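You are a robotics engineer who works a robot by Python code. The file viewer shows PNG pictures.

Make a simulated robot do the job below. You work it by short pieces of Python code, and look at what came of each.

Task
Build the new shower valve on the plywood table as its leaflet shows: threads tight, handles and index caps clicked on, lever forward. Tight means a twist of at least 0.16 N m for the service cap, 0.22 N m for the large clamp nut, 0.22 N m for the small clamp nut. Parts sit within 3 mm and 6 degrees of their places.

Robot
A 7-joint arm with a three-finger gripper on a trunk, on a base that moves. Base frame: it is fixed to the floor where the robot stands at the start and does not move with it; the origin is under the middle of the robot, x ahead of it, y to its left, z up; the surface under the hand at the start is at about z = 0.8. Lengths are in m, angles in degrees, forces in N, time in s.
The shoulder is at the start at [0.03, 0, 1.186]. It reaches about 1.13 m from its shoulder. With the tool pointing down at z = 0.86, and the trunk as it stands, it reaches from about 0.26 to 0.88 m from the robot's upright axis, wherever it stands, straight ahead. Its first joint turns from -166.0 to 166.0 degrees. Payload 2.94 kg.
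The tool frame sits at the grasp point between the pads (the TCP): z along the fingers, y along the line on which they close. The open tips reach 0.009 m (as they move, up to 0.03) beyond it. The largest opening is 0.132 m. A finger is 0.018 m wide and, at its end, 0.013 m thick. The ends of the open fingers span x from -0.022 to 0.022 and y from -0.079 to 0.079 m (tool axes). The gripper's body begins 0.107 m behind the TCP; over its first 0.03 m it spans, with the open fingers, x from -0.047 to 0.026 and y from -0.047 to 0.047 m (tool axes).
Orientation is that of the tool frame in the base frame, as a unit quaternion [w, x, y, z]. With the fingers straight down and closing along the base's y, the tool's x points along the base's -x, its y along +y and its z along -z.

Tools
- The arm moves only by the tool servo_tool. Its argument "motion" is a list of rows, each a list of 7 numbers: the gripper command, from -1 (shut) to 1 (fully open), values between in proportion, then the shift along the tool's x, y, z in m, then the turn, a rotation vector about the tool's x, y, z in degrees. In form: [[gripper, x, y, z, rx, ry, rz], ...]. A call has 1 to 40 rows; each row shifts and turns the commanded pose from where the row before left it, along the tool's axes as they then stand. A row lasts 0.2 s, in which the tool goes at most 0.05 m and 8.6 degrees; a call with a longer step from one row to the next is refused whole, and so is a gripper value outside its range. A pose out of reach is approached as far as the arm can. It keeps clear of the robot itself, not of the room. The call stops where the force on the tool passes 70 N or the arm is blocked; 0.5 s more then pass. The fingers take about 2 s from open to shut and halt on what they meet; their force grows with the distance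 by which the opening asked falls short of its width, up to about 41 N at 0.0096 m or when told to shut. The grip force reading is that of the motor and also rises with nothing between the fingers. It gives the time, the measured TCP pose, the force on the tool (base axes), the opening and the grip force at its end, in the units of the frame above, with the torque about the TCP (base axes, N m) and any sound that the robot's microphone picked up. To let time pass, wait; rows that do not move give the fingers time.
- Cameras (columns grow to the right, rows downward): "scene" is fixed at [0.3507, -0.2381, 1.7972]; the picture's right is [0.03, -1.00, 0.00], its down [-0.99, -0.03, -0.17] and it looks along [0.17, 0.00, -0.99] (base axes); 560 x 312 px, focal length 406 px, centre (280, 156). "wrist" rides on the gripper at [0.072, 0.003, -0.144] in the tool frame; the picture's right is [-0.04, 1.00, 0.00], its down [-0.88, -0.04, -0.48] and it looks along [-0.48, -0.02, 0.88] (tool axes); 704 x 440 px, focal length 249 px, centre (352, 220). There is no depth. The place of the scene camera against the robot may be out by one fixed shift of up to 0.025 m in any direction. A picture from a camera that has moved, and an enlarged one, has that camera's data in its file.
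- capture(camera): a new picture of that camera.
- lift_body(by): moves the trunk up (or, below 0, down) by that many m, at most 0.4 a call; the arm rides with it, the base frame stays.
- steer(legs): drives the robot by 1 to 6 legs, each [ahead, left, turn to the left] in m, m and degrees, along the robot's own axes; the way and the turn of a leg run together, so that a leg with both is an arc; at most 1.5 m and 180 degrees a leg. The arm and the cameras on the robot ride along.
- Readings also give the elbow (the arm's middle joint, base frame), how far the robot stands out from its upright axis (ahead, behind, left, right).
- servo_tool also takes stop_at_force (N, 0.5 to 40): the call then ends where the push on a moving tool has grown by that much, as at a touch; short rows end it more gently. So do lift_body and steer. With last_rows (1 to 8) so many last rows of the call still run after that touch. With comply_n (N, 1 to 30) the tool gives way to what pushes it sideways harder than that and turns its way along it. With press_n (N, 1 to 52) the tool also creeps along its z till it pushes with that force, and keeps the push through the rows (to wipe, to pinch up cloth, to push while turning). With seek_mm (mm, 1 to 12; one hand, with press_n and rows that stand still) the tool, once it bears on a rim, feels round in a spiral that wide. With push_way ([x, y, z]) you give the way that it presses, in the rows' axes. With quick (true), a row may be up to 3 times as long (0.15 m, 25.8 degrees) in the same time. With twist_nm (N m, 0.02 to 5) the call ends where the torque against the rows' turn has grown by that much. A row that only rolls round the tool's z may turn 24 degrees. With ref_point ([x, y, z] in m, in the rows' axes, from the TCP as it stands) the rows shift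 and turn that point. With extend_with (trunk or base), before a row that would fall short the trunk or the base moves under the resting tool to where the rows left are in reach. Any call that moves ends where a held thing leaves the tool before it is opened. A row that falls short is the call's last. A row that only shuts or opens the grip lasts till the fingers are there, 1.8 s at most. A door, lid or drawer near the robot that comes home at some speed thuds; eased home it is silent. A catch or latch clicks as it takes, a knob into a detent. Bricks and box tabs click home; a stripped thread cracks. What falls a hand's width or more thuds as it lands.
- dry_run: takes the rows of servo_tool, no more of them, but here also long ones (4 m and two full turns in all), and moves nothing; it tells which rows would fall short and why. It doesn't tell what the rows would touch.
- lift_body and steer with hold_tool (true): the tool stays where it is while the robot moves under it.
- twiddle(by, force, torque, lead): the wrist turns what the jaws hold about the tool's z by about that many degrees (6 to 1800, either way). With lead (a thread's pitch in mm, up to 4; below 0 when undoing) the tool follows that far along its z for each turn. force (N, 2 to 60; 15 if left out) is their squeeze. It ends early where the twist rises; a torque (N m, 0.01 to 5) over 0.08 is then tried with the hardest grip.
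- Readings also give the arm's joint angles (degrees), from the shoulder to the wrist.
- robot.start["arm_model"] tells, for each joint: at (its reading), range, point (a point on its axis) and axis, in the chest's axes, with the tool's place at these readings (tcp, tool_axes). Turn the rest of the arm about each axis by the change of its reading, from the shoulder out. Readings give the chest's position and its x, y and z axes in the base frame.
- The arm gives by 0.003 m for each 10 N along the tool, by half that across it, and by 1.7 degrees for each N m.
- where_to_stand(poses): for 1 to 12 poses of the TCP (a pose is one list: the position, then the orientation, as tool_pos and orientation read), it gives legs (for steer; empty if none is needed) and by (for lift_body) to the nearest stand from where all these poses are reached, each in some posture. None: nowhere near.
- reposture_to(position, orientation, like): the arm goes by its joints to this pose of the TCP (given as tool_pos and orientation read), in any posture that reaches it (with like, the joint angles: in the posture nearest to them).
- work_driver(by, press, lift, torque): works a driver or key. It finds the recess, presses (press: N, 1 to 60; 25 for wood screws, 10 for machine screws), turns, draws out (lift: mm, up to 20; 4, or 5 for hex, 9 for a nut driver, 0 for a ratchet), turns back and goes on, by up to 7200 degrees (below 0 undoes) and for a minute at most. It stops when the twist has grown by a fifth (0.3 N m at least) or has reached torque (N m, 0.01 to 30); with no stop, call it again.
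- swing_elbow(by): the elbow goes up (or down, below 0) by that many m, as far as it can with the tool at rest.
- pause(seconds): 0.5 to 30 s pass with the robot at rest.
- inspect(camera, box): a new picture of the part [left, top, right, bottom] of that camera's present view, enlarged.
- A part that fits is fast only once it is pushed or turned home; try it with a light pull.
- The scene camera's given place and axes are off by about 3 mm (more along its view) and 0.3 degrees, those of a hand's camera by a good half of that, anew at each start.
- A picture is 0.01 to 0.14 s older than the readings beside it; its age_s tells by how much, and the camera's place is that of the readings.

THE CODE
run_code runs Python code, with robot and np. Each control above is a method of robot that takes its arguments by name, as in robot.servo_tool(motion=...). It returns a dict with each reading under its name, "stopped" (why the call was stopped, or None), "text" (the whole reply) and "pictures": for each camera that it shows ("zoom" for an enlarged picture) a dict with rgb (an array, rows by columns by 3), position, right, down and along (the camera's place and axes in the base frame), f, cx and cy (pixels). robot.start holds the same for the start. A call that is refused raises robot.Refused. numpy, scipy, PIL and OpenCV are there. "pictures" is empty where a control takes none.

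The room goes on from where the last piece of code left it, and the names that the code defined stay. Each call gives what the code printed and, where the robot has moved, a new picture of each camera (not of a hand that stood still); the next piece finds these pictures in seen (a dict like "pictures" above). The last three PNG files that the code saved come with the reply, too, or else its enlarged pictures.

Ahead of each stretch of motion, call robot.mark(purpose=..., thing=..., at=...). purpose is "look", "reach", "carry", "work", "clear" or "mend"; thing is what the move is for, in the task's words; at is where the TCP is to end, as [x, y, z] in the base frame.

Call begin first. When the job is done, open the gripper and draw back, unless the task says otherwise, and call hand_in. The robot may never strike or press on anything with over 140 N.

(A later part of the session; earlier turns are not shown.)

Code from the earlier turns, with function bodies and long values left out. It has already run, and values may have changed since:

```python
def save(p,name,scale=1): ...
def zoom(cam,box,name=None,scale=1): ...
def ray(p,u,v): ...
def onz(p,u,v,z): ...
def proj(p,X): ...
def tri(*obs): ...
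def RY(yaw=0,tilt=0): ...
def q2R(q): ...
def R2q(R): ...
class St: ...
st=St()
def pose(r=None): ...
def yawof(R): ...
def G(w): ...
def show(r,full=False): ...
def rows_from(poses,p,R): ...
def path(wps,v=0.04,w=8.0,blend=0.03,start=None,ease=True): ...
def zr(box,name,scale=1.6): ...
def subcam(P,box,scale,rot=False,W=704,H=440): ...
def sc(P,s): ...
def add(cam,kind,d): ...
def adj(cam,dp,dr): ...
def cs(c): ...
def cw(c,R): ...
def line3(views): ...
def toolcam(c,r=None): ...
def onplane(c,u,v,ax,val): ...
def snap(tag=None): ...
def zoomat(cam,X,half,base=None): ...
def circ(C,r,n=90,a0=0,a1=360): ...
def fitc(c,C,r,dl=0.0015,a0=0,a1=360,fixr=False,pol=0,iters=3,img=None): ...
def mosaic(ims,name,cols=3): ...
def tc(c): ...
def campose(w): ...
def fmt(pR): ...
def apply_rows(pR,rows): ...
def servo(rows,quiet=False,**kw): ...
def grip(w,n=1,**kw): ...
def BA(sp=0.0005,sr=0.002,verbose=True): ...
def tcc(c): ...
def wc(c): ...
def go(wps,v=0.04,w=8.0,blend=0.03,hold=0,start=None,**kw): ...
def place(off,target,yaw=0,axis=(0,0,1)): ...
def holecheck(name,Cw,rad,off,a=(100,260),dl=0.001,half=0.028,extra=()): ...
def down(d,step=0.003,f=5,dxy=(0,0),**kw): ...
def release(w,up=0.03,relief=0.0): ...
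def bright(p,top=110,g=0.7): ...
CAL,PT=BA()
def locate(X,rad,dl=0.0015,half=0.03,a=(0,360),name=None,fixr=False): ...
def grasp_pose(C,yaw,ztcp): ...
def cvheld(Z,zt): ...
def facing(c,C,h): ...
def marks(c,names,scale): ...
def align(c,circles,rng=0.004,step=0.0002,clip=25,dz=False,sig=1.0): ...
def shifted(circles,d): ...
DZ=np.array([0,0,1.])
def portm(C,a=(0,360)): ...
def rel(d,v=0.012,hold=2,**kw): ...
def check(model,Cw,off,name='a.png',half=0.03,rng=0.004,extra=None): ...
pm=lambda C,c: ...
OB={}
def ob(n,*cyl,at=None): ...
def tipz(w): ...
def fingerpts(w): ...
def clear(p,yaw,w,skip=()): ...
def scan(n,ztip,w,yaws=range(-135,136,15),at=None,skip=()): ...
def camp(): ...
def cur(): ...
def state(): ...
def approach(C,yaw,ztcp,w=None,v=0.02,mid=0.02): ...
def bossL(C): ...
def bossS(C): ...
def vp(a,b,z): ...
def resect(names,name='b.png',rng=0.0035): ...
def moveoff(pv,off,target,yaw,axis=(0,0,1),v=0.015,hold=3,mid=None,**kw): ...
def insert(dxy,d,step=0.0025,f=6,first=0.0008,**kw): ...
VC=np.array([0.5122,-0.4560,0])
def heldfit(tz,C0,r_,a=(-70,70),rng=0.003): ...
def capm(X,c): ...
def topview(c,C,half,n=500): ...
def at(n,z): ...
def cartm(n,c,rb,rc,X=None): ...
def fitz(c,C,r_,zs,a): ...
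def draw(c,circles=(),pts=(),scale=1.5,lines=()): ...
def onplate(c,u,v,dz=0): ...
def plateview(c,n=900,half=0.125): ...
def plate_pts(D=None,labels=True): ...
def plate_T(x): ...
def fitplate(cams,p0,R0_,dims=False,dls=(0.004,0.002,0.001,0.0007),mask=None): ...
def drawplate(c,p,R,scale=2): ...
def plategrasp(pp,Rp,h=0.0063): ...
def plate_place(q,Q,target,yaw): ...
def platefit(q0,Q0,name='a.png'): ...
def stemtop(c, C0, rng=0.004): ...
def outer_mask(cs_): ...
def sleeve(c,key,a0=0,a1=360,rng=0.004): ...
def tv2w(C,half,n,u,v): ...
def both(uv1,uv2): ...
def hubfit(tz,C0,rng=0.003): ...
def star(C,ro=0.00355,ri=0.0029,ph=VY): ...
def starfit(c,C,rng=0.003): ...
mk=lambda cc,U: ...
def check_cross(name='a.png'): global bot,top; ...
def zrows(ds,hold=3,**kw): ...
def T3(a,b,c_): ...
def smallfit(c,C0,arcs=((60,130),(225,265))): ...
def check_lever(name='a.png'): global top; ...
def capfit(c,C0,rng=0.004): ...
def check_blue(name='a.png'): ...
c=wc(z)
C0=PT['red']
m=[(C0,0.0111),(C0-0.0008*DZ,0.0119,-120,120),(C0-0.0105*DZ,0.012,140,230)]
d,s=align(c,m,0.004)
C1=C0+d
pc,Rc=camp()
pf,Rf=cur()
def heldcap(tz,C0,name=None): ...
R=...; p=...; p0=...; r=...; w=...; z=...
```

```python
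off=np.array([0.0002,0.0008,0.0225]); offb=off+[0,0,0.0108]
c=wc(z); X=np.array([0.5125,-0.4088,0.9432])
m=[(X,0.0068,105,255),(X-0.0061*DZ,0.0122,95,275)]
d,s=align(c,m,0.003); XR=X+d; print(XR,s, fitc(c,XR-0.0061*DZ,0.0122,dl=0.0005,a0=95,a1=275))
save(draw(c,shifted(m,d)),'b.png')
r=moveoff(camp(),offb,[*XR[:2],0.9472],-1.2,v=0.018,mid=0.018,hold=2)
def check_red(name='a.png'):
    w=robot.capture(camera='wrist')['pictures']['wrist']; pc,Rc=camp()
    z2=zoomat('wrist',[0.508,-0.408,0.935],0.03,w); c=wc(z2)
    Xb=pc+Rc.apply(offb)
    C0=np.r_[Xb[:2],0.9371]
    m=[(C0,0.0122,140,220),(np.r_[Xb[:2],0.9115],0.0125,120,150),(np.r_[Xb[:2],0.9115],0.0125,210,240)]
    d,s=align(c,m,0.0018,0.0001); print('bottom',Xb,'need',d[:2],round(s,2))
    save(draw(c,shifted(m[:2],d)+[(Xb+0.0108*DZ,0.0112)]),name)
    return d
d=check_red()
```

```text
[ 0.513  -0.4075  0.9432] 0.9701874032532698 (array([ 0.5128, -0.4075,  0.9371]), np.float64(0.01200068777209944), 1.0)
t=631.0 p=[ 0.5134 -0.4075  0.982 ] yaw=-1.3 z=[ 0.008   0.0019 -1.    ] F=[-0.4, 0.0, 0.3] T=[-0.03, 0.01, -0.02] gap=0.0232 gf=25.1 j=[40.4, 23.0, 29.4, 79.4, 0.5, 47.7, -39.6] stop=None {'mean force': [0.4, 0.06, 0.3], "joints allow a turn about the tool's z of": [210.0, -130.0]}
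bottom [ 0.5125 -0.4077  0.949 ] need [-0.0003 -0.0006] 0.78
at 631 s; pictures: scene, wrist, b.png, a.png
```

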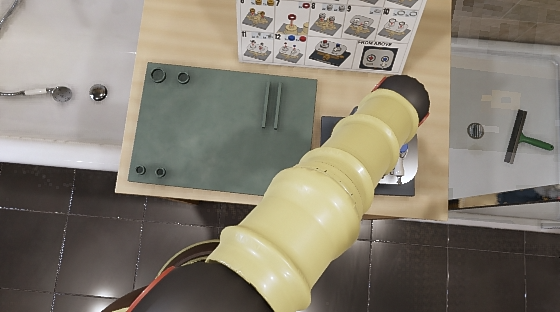

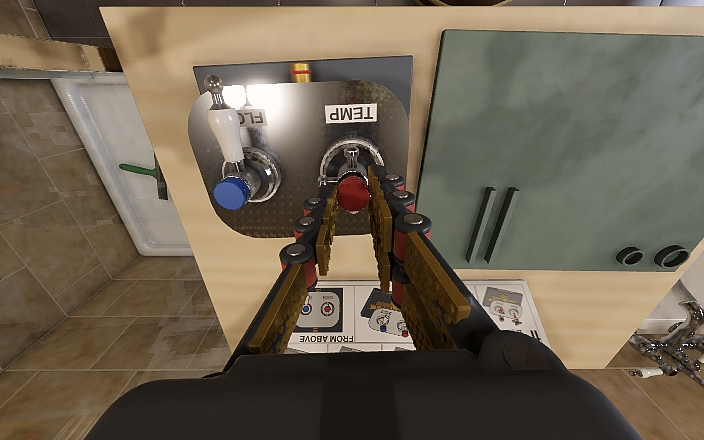

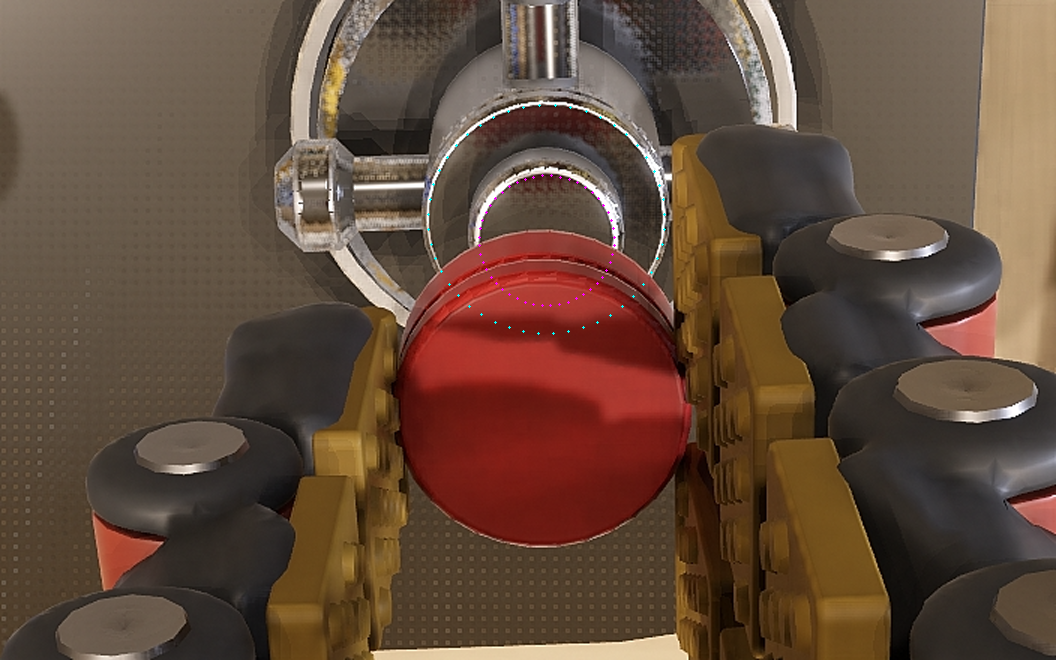

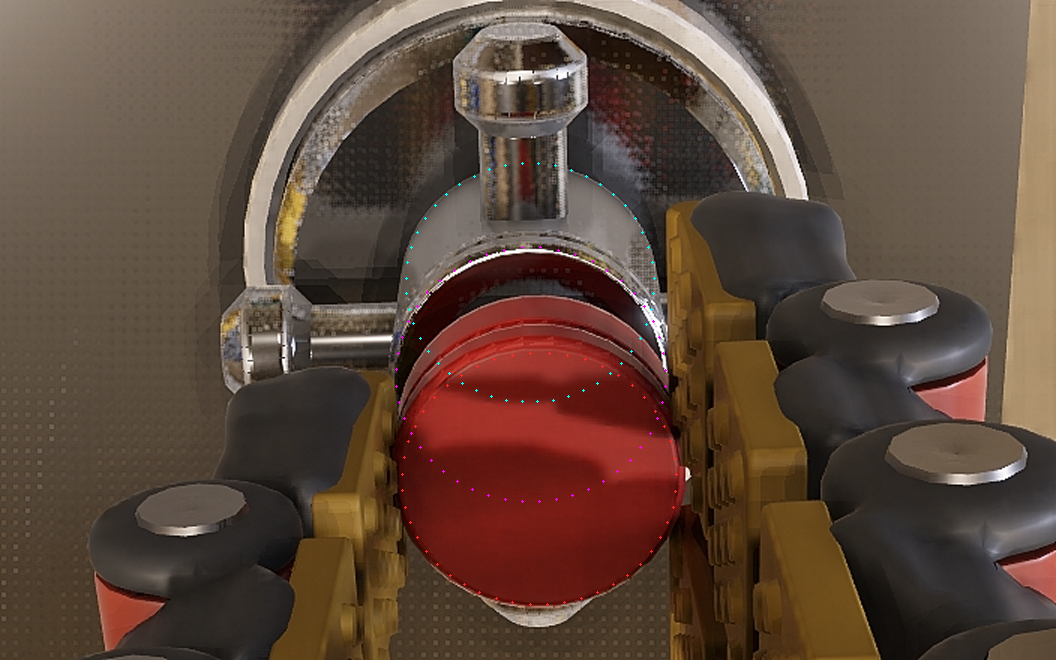

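```python
robot.mark(purpose='work',thing='red index cap',at=[0.5125,-0.409,0.969])
r=insert([0.0,-0.0005],0.0178,step=0.002,f=13,first=0.0005)
state(); d=check_red()
```

```text
t=633.2 p=[ 0.5129 -0.4093  0.9693] yaw=-1.3 z=[ 0.01   -0.0021 -0.9999] F=[0.8, 1.6, 9.8] T=[0.08, -0.03, 0.01] gap=0.0232 gf=25.4 j=[40.5, 24.0, 29.9, 79.0, 0.7, 46.4, -39.8] stop=None {"joints allow a turn about the tool's z of": [210.0, -130.0]}
cmd [ 0.513  -0.4085  0.9643] yaw=-1.22 z=[0.006 0.001] | cam [ 0.5137 -0.4094  0.9687] yaw=-1.26 z=[0.0089 0.0021] | fused [ 0.5133 -0.4093  0.969 ] yaw=-1.26 z=[ 0.0095 -0.    ]
bottom [ 0.5138 -0.4085  0.9354] need [-0.0013  0.0001] 0.86
at 633 s; pictures: scene, wrist, a.png
```

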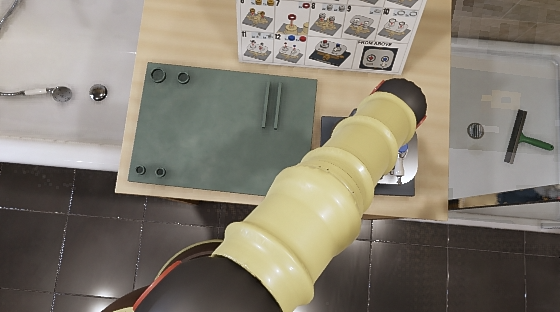

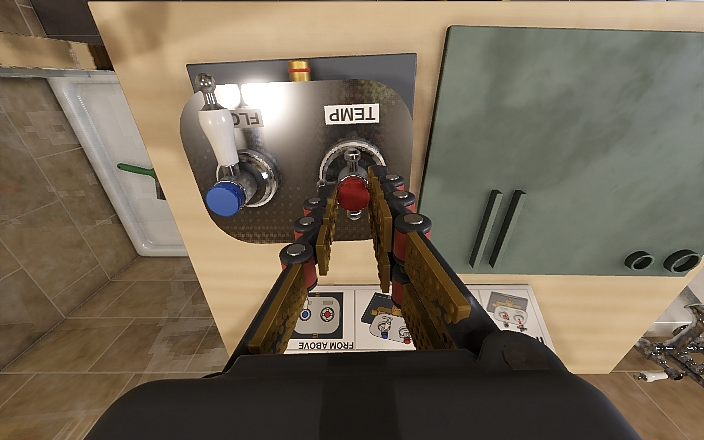

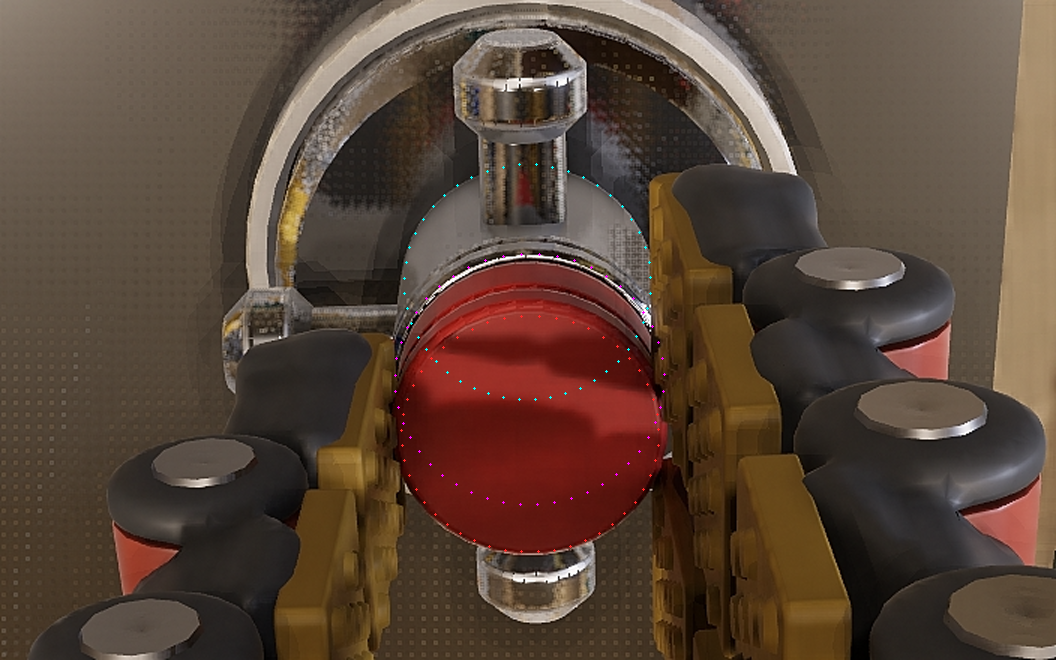

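```python
r=zrows([0.001,0.001],3); state(); d=check_red()
```

```text
t=634.3 p=[ 0.5155 -0.4093  0.9688] yaw=-1.3 z=[ 0.006   0.0019 -1.    ] F=[-0.2, 2.4, 12.9] T=[0.09, 0.05, 0.03] gap=0.0232 gf=25.2 j=[40.5, 24.4, 29.8, 78.7, 0.6, 46.7, -39.7] stop=None {'mean force': [0.37, 3.11, 12.21], "joints allow a turn about the tool's z of": [210.0, -130.0], 'heard': 'snap'}
cmd [ 0.513  -0.4085  0.9623] yaw=-1.22 z=[0.006 0.001] | cam [ 0.5142 -0.4095  0.9693] yaw=-1.21 z=[0.0052 0.0039] | fused [ 0.5148 -0.4094  0.969 ] yaw=-1.24 z=[0.0056 0.0029]
bottom [ 0.5142 -0.4085  0.936 ] need [-0.0013  0.0001] 0.8
at 634 s; pictures: scene, wrist, a.png
```

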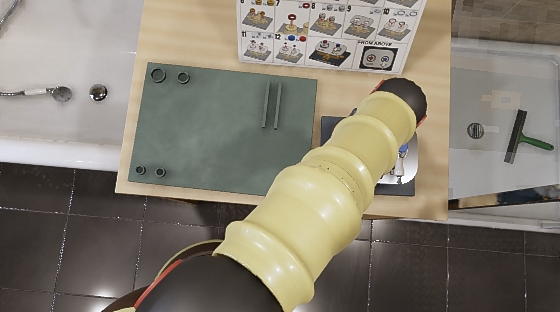

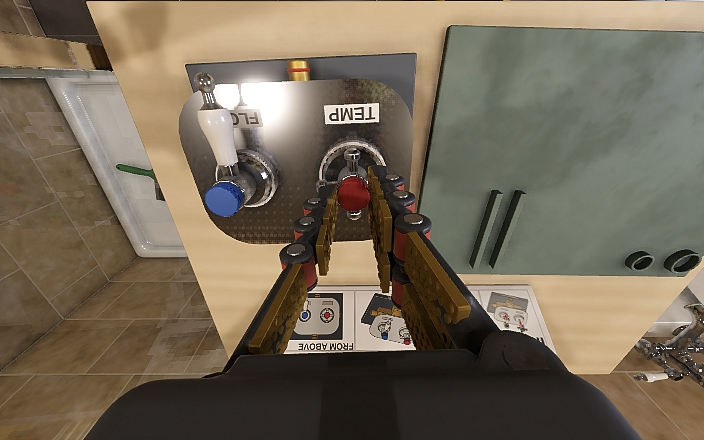

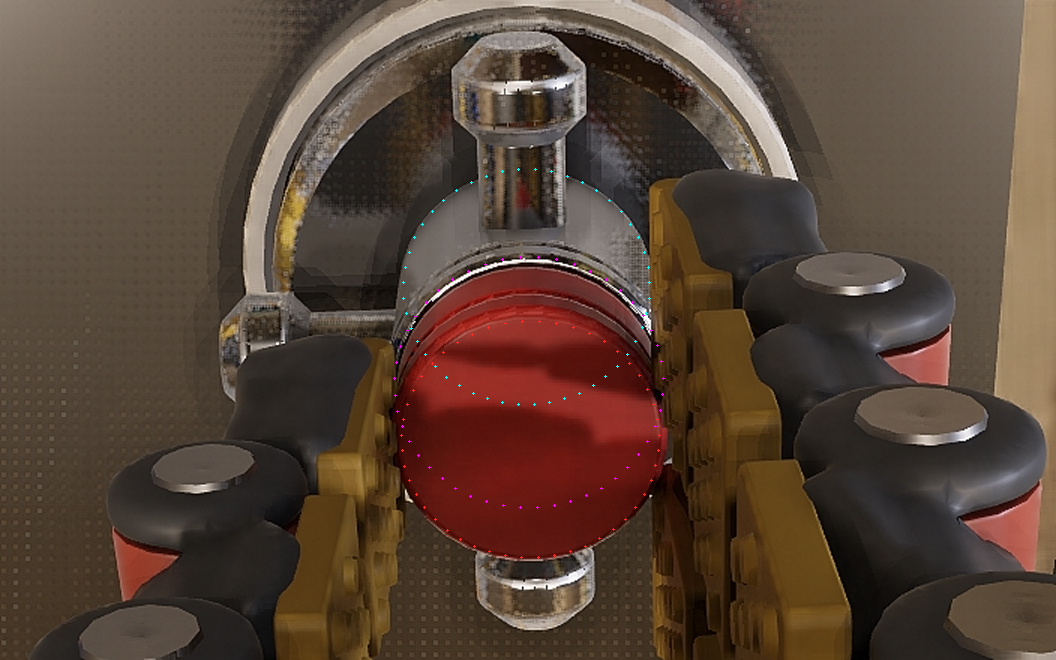

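```python
r=zrows([-0.0022,-0.0022,-0.0018,-0.0011],4); state(); d=check_red()
```

```text
t=636.0 p=[ 0.5155 -0.4093  0.9688] yaw=-1.0 z=[ 0.01    0.0039 -0.9999] F=[3.0, -0.8, -2.0] T=[0.1, -0.07, 0.02] gap=0.0232 gf=25.6 j=[40.5, 23.9, 29.9, 79.1, 0.8, 46.6, -39.9] stop=None {'mean force': [3.21, -0.22, -2.0], "joints allow a turn about the tool's z of": [210.0, -130.0]}
cmd [ 0.5129 -0.4085  0.9696] yaw=-1.22 z=[0.006 0.001] | cam [ 0.5152 -0.4095  0.9682] yaw=-1.11 z=[0.0072 0.0049] | fused [ 0.5153 -0.4094  0.9685] yaw=-1.07 z=[0.0086 0.0044]
bottom [ 0.5152 -0.4085  0.9349] need [-0.0016 -0.0001] 0.85
at 636 s; pictures: scene, wrist, a.png
```

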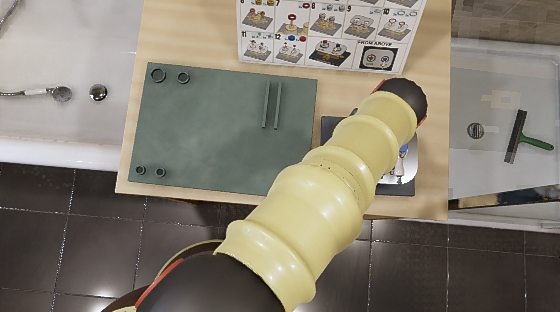

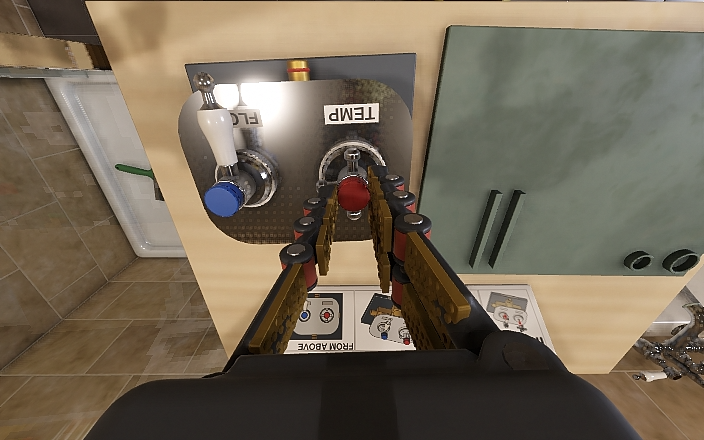

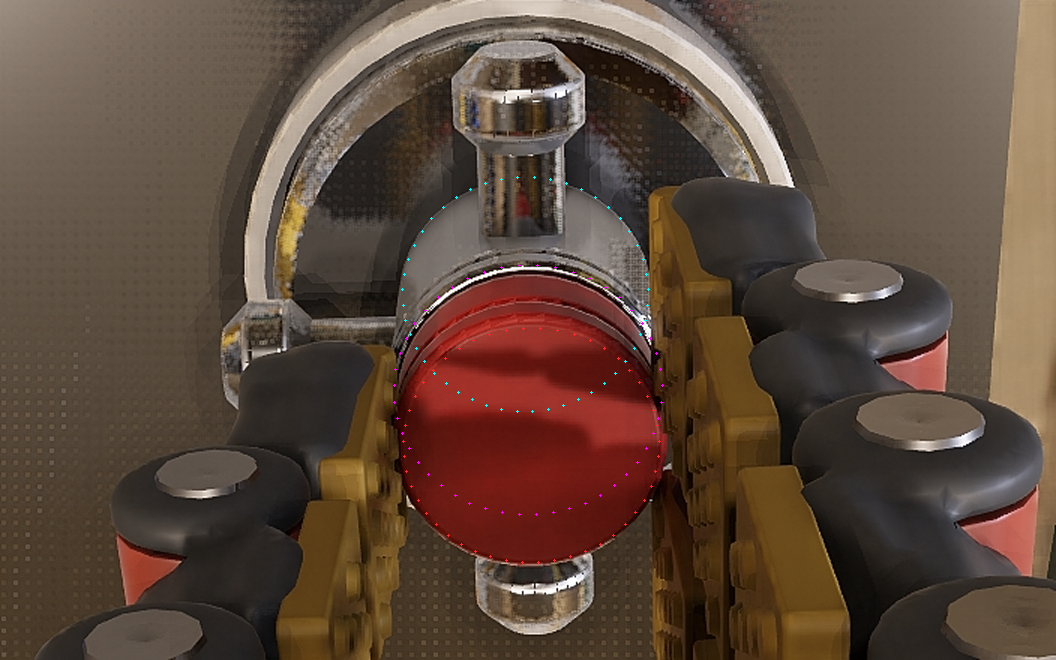

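```python
r=servo([[st.g,-0.0004,0,-0.0003,0,0,0]]+[[st.g,0,0,0,0,0,0]]*3); state()
if r['mean force'][2]<-2.5:
    robot.mark(purpose='clear',thing='red index cap',at=[0.50,-0.24,1.05])
    r=servo([[st.g,0,0,0.0014,0,0,0],[G(0.036),0,0,0,0,0,0]])
    p0,R_=cur()
    r=go([(p0+[0,0,0.06],None,G(0.045)),(np.array([0.50,-0.24,1.05]),RY(0),1)],v=0.04,blend=0.03,hold=2)
    w=robot.capture(camera='wrist')['pictures']['wrist']
    zw=zoomat('wrist',[VC[0]-0.005,VC[1],0.91],0.10,w); save(zw,'a.png',1.7)
    zs=zoomat('scene',[VC[0],VC[1],0.91],0.10); save(zs,'b.png',2.2)
    save(topview(cs(zs),[VC[0],VC[1],0.923],0.11,880),'c.png')
```

```text
t=636.9 p=[ 0.5155 -0.4093  0.9688] yaw=-1.1 z=[ 0.008   0.0039 -1.    ] F=[2.2, -1.1, -3.0] T=[0.13, -0.04, 0.02] gap=0.0232 gf=25.0 j=[40.5, 24.0, 29.9, 79.0, 0.8, 46.7, -39.9] stop=None {'mean force': [2.09, -1.06, -2.53], "joints allow a turn about the tool's z of": [210.0, -130.0]}
cmd [ 0.5133 -0.4085  0.97  ] yaw=-1.22 z=[0.006 0.001] | cam [ 0.5152 -0.4096  0.9682] yaw=-1.14 z=[0.0059 0.0058] | fused [ 0.5153 -0.4095  0.9685] yaw=-1.14 z=[0.007  0.0049]
t=638.0 p=[ 0.5153 -0.4093  0.9683] yaw=-1.3 z=[ 0.0041  0.008  -1.    ] F=[-0.2, 0.4, 0.2] T=[-0.01, 0.04, -0.01] gap=0.036 gf=0.2 j=[40.5, 24.2, 29.8, 78.9, 0.7, 46.9, -39.8] stop=None {"joints allow a turn about the tool's z of": [210.0, -130.0]}
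t=640.0 p=[ 0.5    -0.24    1.0499] yaw=-0.2 z=[-0.    -0.002 -1.   ] F=[-0.3, -0.5, 0.1] T=[0.03, 0.01, 0.02] gap=0.1314 gf=0.0 j=[27.2, 5.1, 31.4, 95.4, 0.1, 47.6, -26.9] stop=None {'mean force': [-0.17, 0.3, 0.2], "joints allow a turn about the tool's z of": [200.0, -140.0]}
at 640 s; pictures: scene, wrist, a.png, b.png, c.png
```

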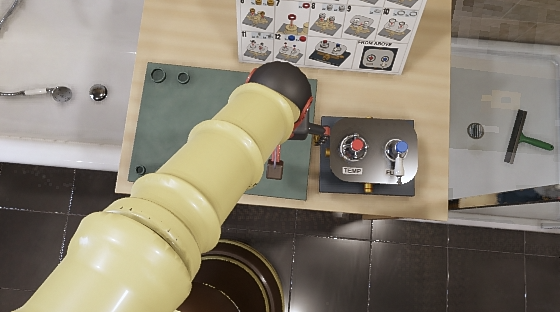

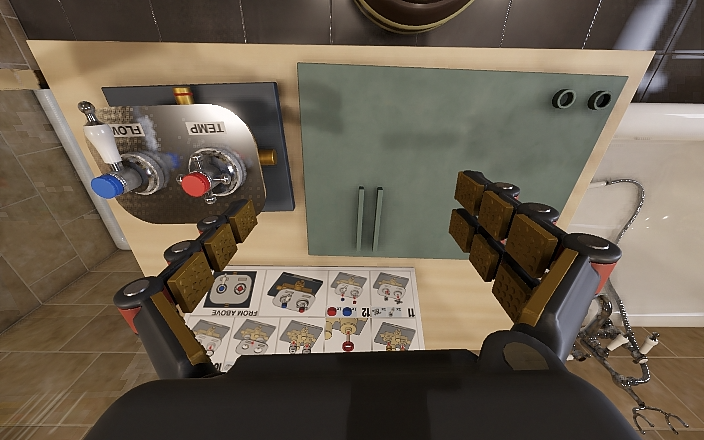

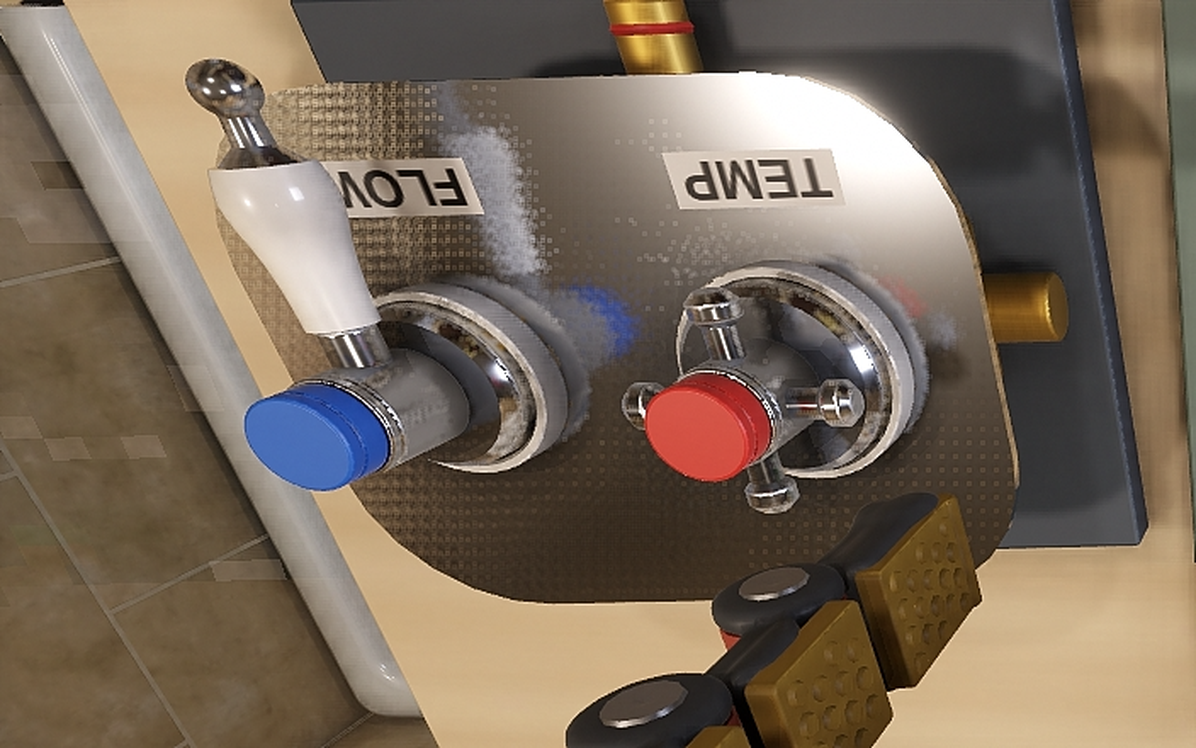

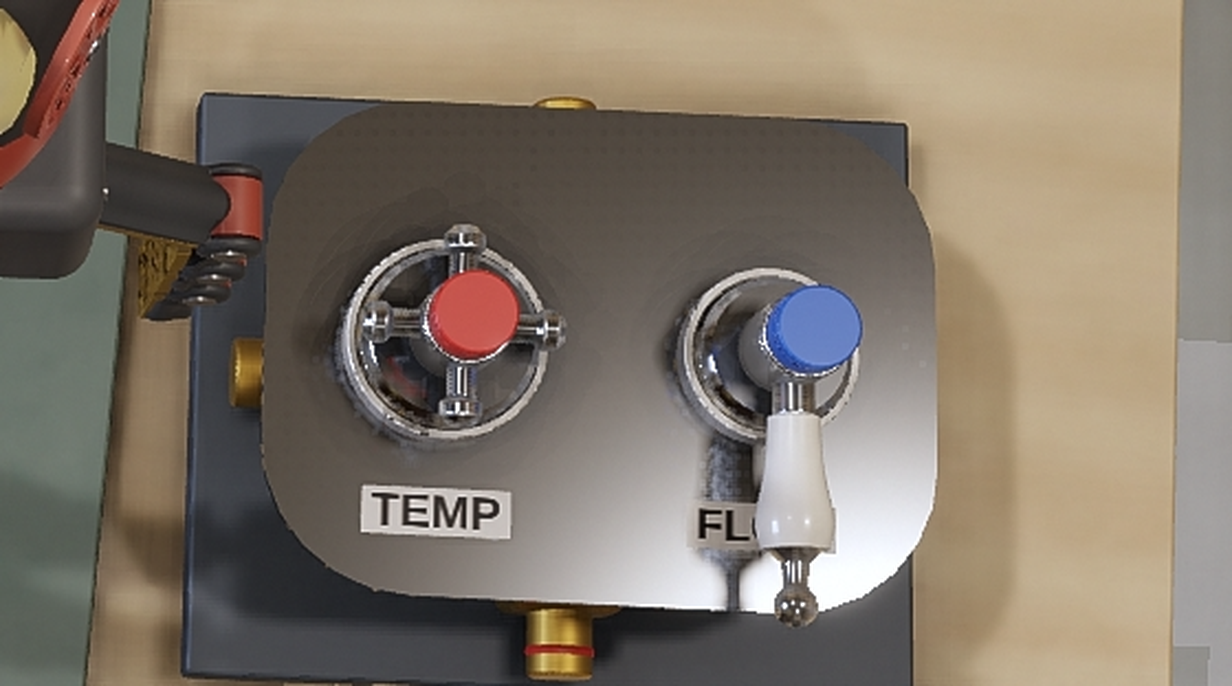

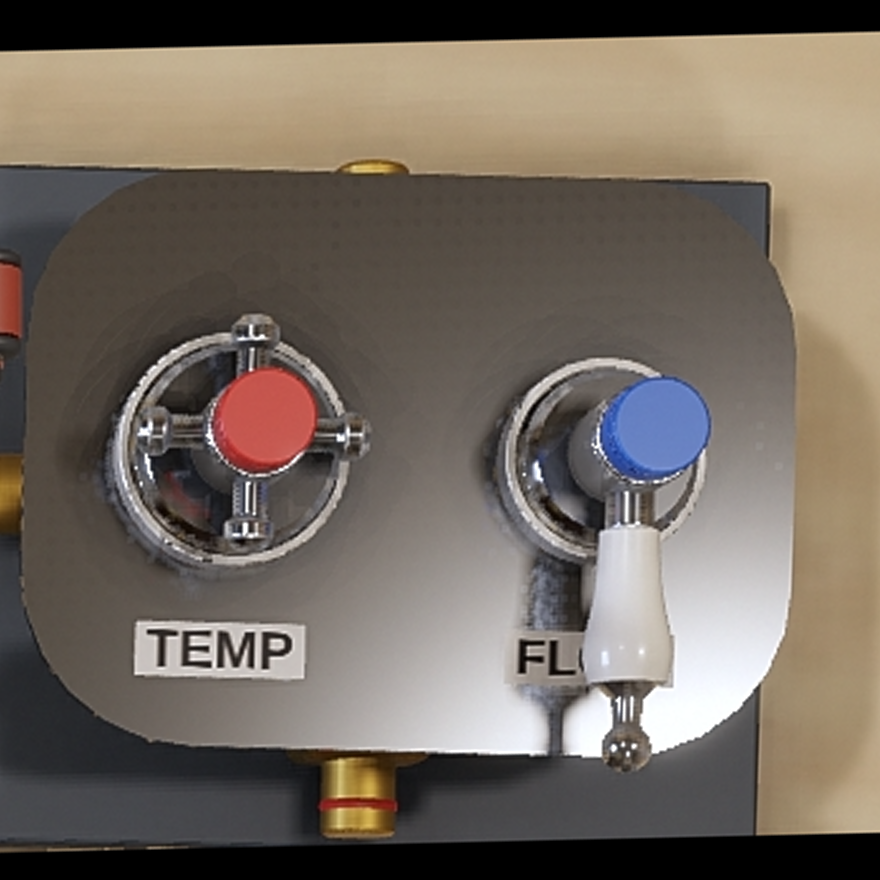

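```python
ims=[];res_={}
for key,ro,cx in (('pL',0.0297,[0.5135,-0.4083]),('pS',0.0258,[0.5112,-0.5042])):
    cw_=wc(zoomat('wrist',[*cx,0.92],0.04,w)); cs_=cs(zoomat('scene',[*cx,0.92],0.04))
    out={}
    for nm,z0,r_ in (('ring',0.9005,ro),('cap',0.948,0.0115)):
        C0=np.array([*cx,z0]); P=[]
        for cam_ in (cw_,cs_):
            m=[(C0,r_)]+([(C0,r_-0.0029)] if nm=='ring' else [])
            d,s=align(cam_,m,0.003,0.00025); P.append((cam_,*proj(cam_,C0+d)))
        X,e=tri(*P); out[nm]=X; print(key,nm,X,np.round(e,4))
    ims.append(draw(cw_,[(out['ring'],ro),(out['cap'],0.0115)],scale=1))
mosaic(ims,'a.png',2)
print('lever yaw',np.degrees(np.arctan2(-(630-626),747-528)),'cross yaw',np.degrees(np.arctan2(-(437-431),350-153)),'board yaw',np.degrees(np.arctan2(-18,770)))
s_=robot.capture(camera='scene')['pictures']['scene']; save(s_,'s.png',2)
```

```text
pL ring [ 0.5131 -0.4077  0.9039] [0.0001 0.0001]
pL cap [ 0.5128 -0.4078  0.9498] [0.0002 0.0002]
pS ring [ 0.5108 -0.5025  0.9043] [0.0005 0.0005]
pS cap [ 0.5106 -0.503   0.95  ] [0.0003 0.0003]
lever yaw -1.0463819070981581 cross yaw -1.7445098415889109 board yaw -1.3391379629296052
at 640 s; pictures: a.png, s.png
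```

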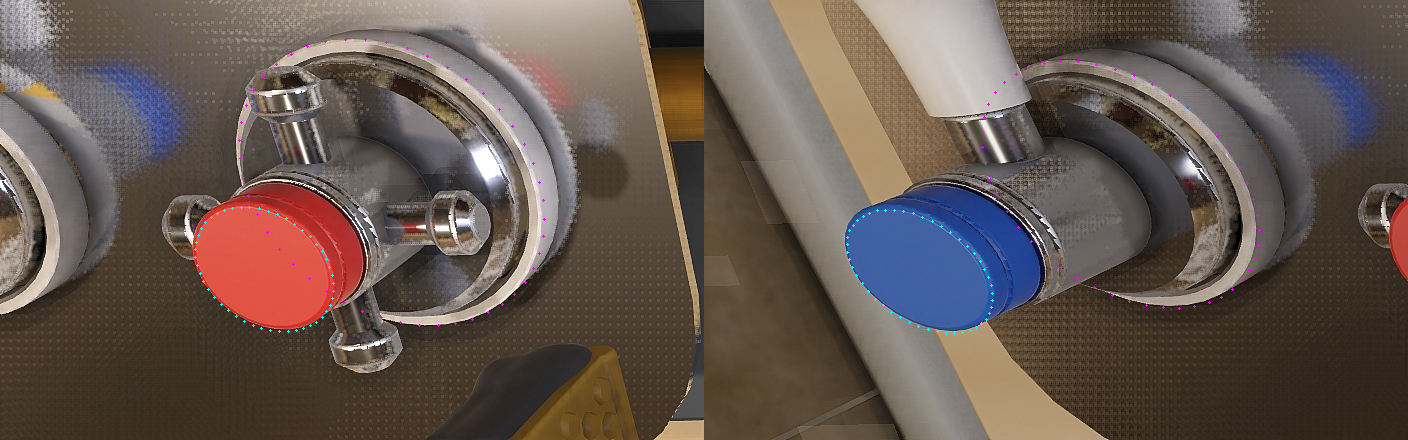

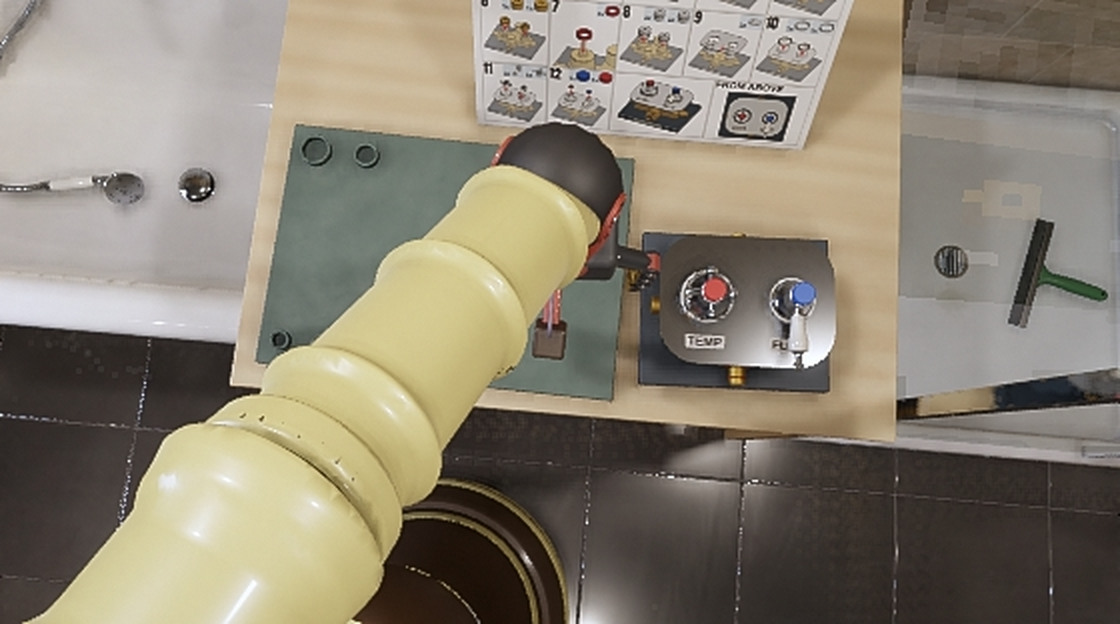

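Request:
hand_in()

```text
Handed in.
```

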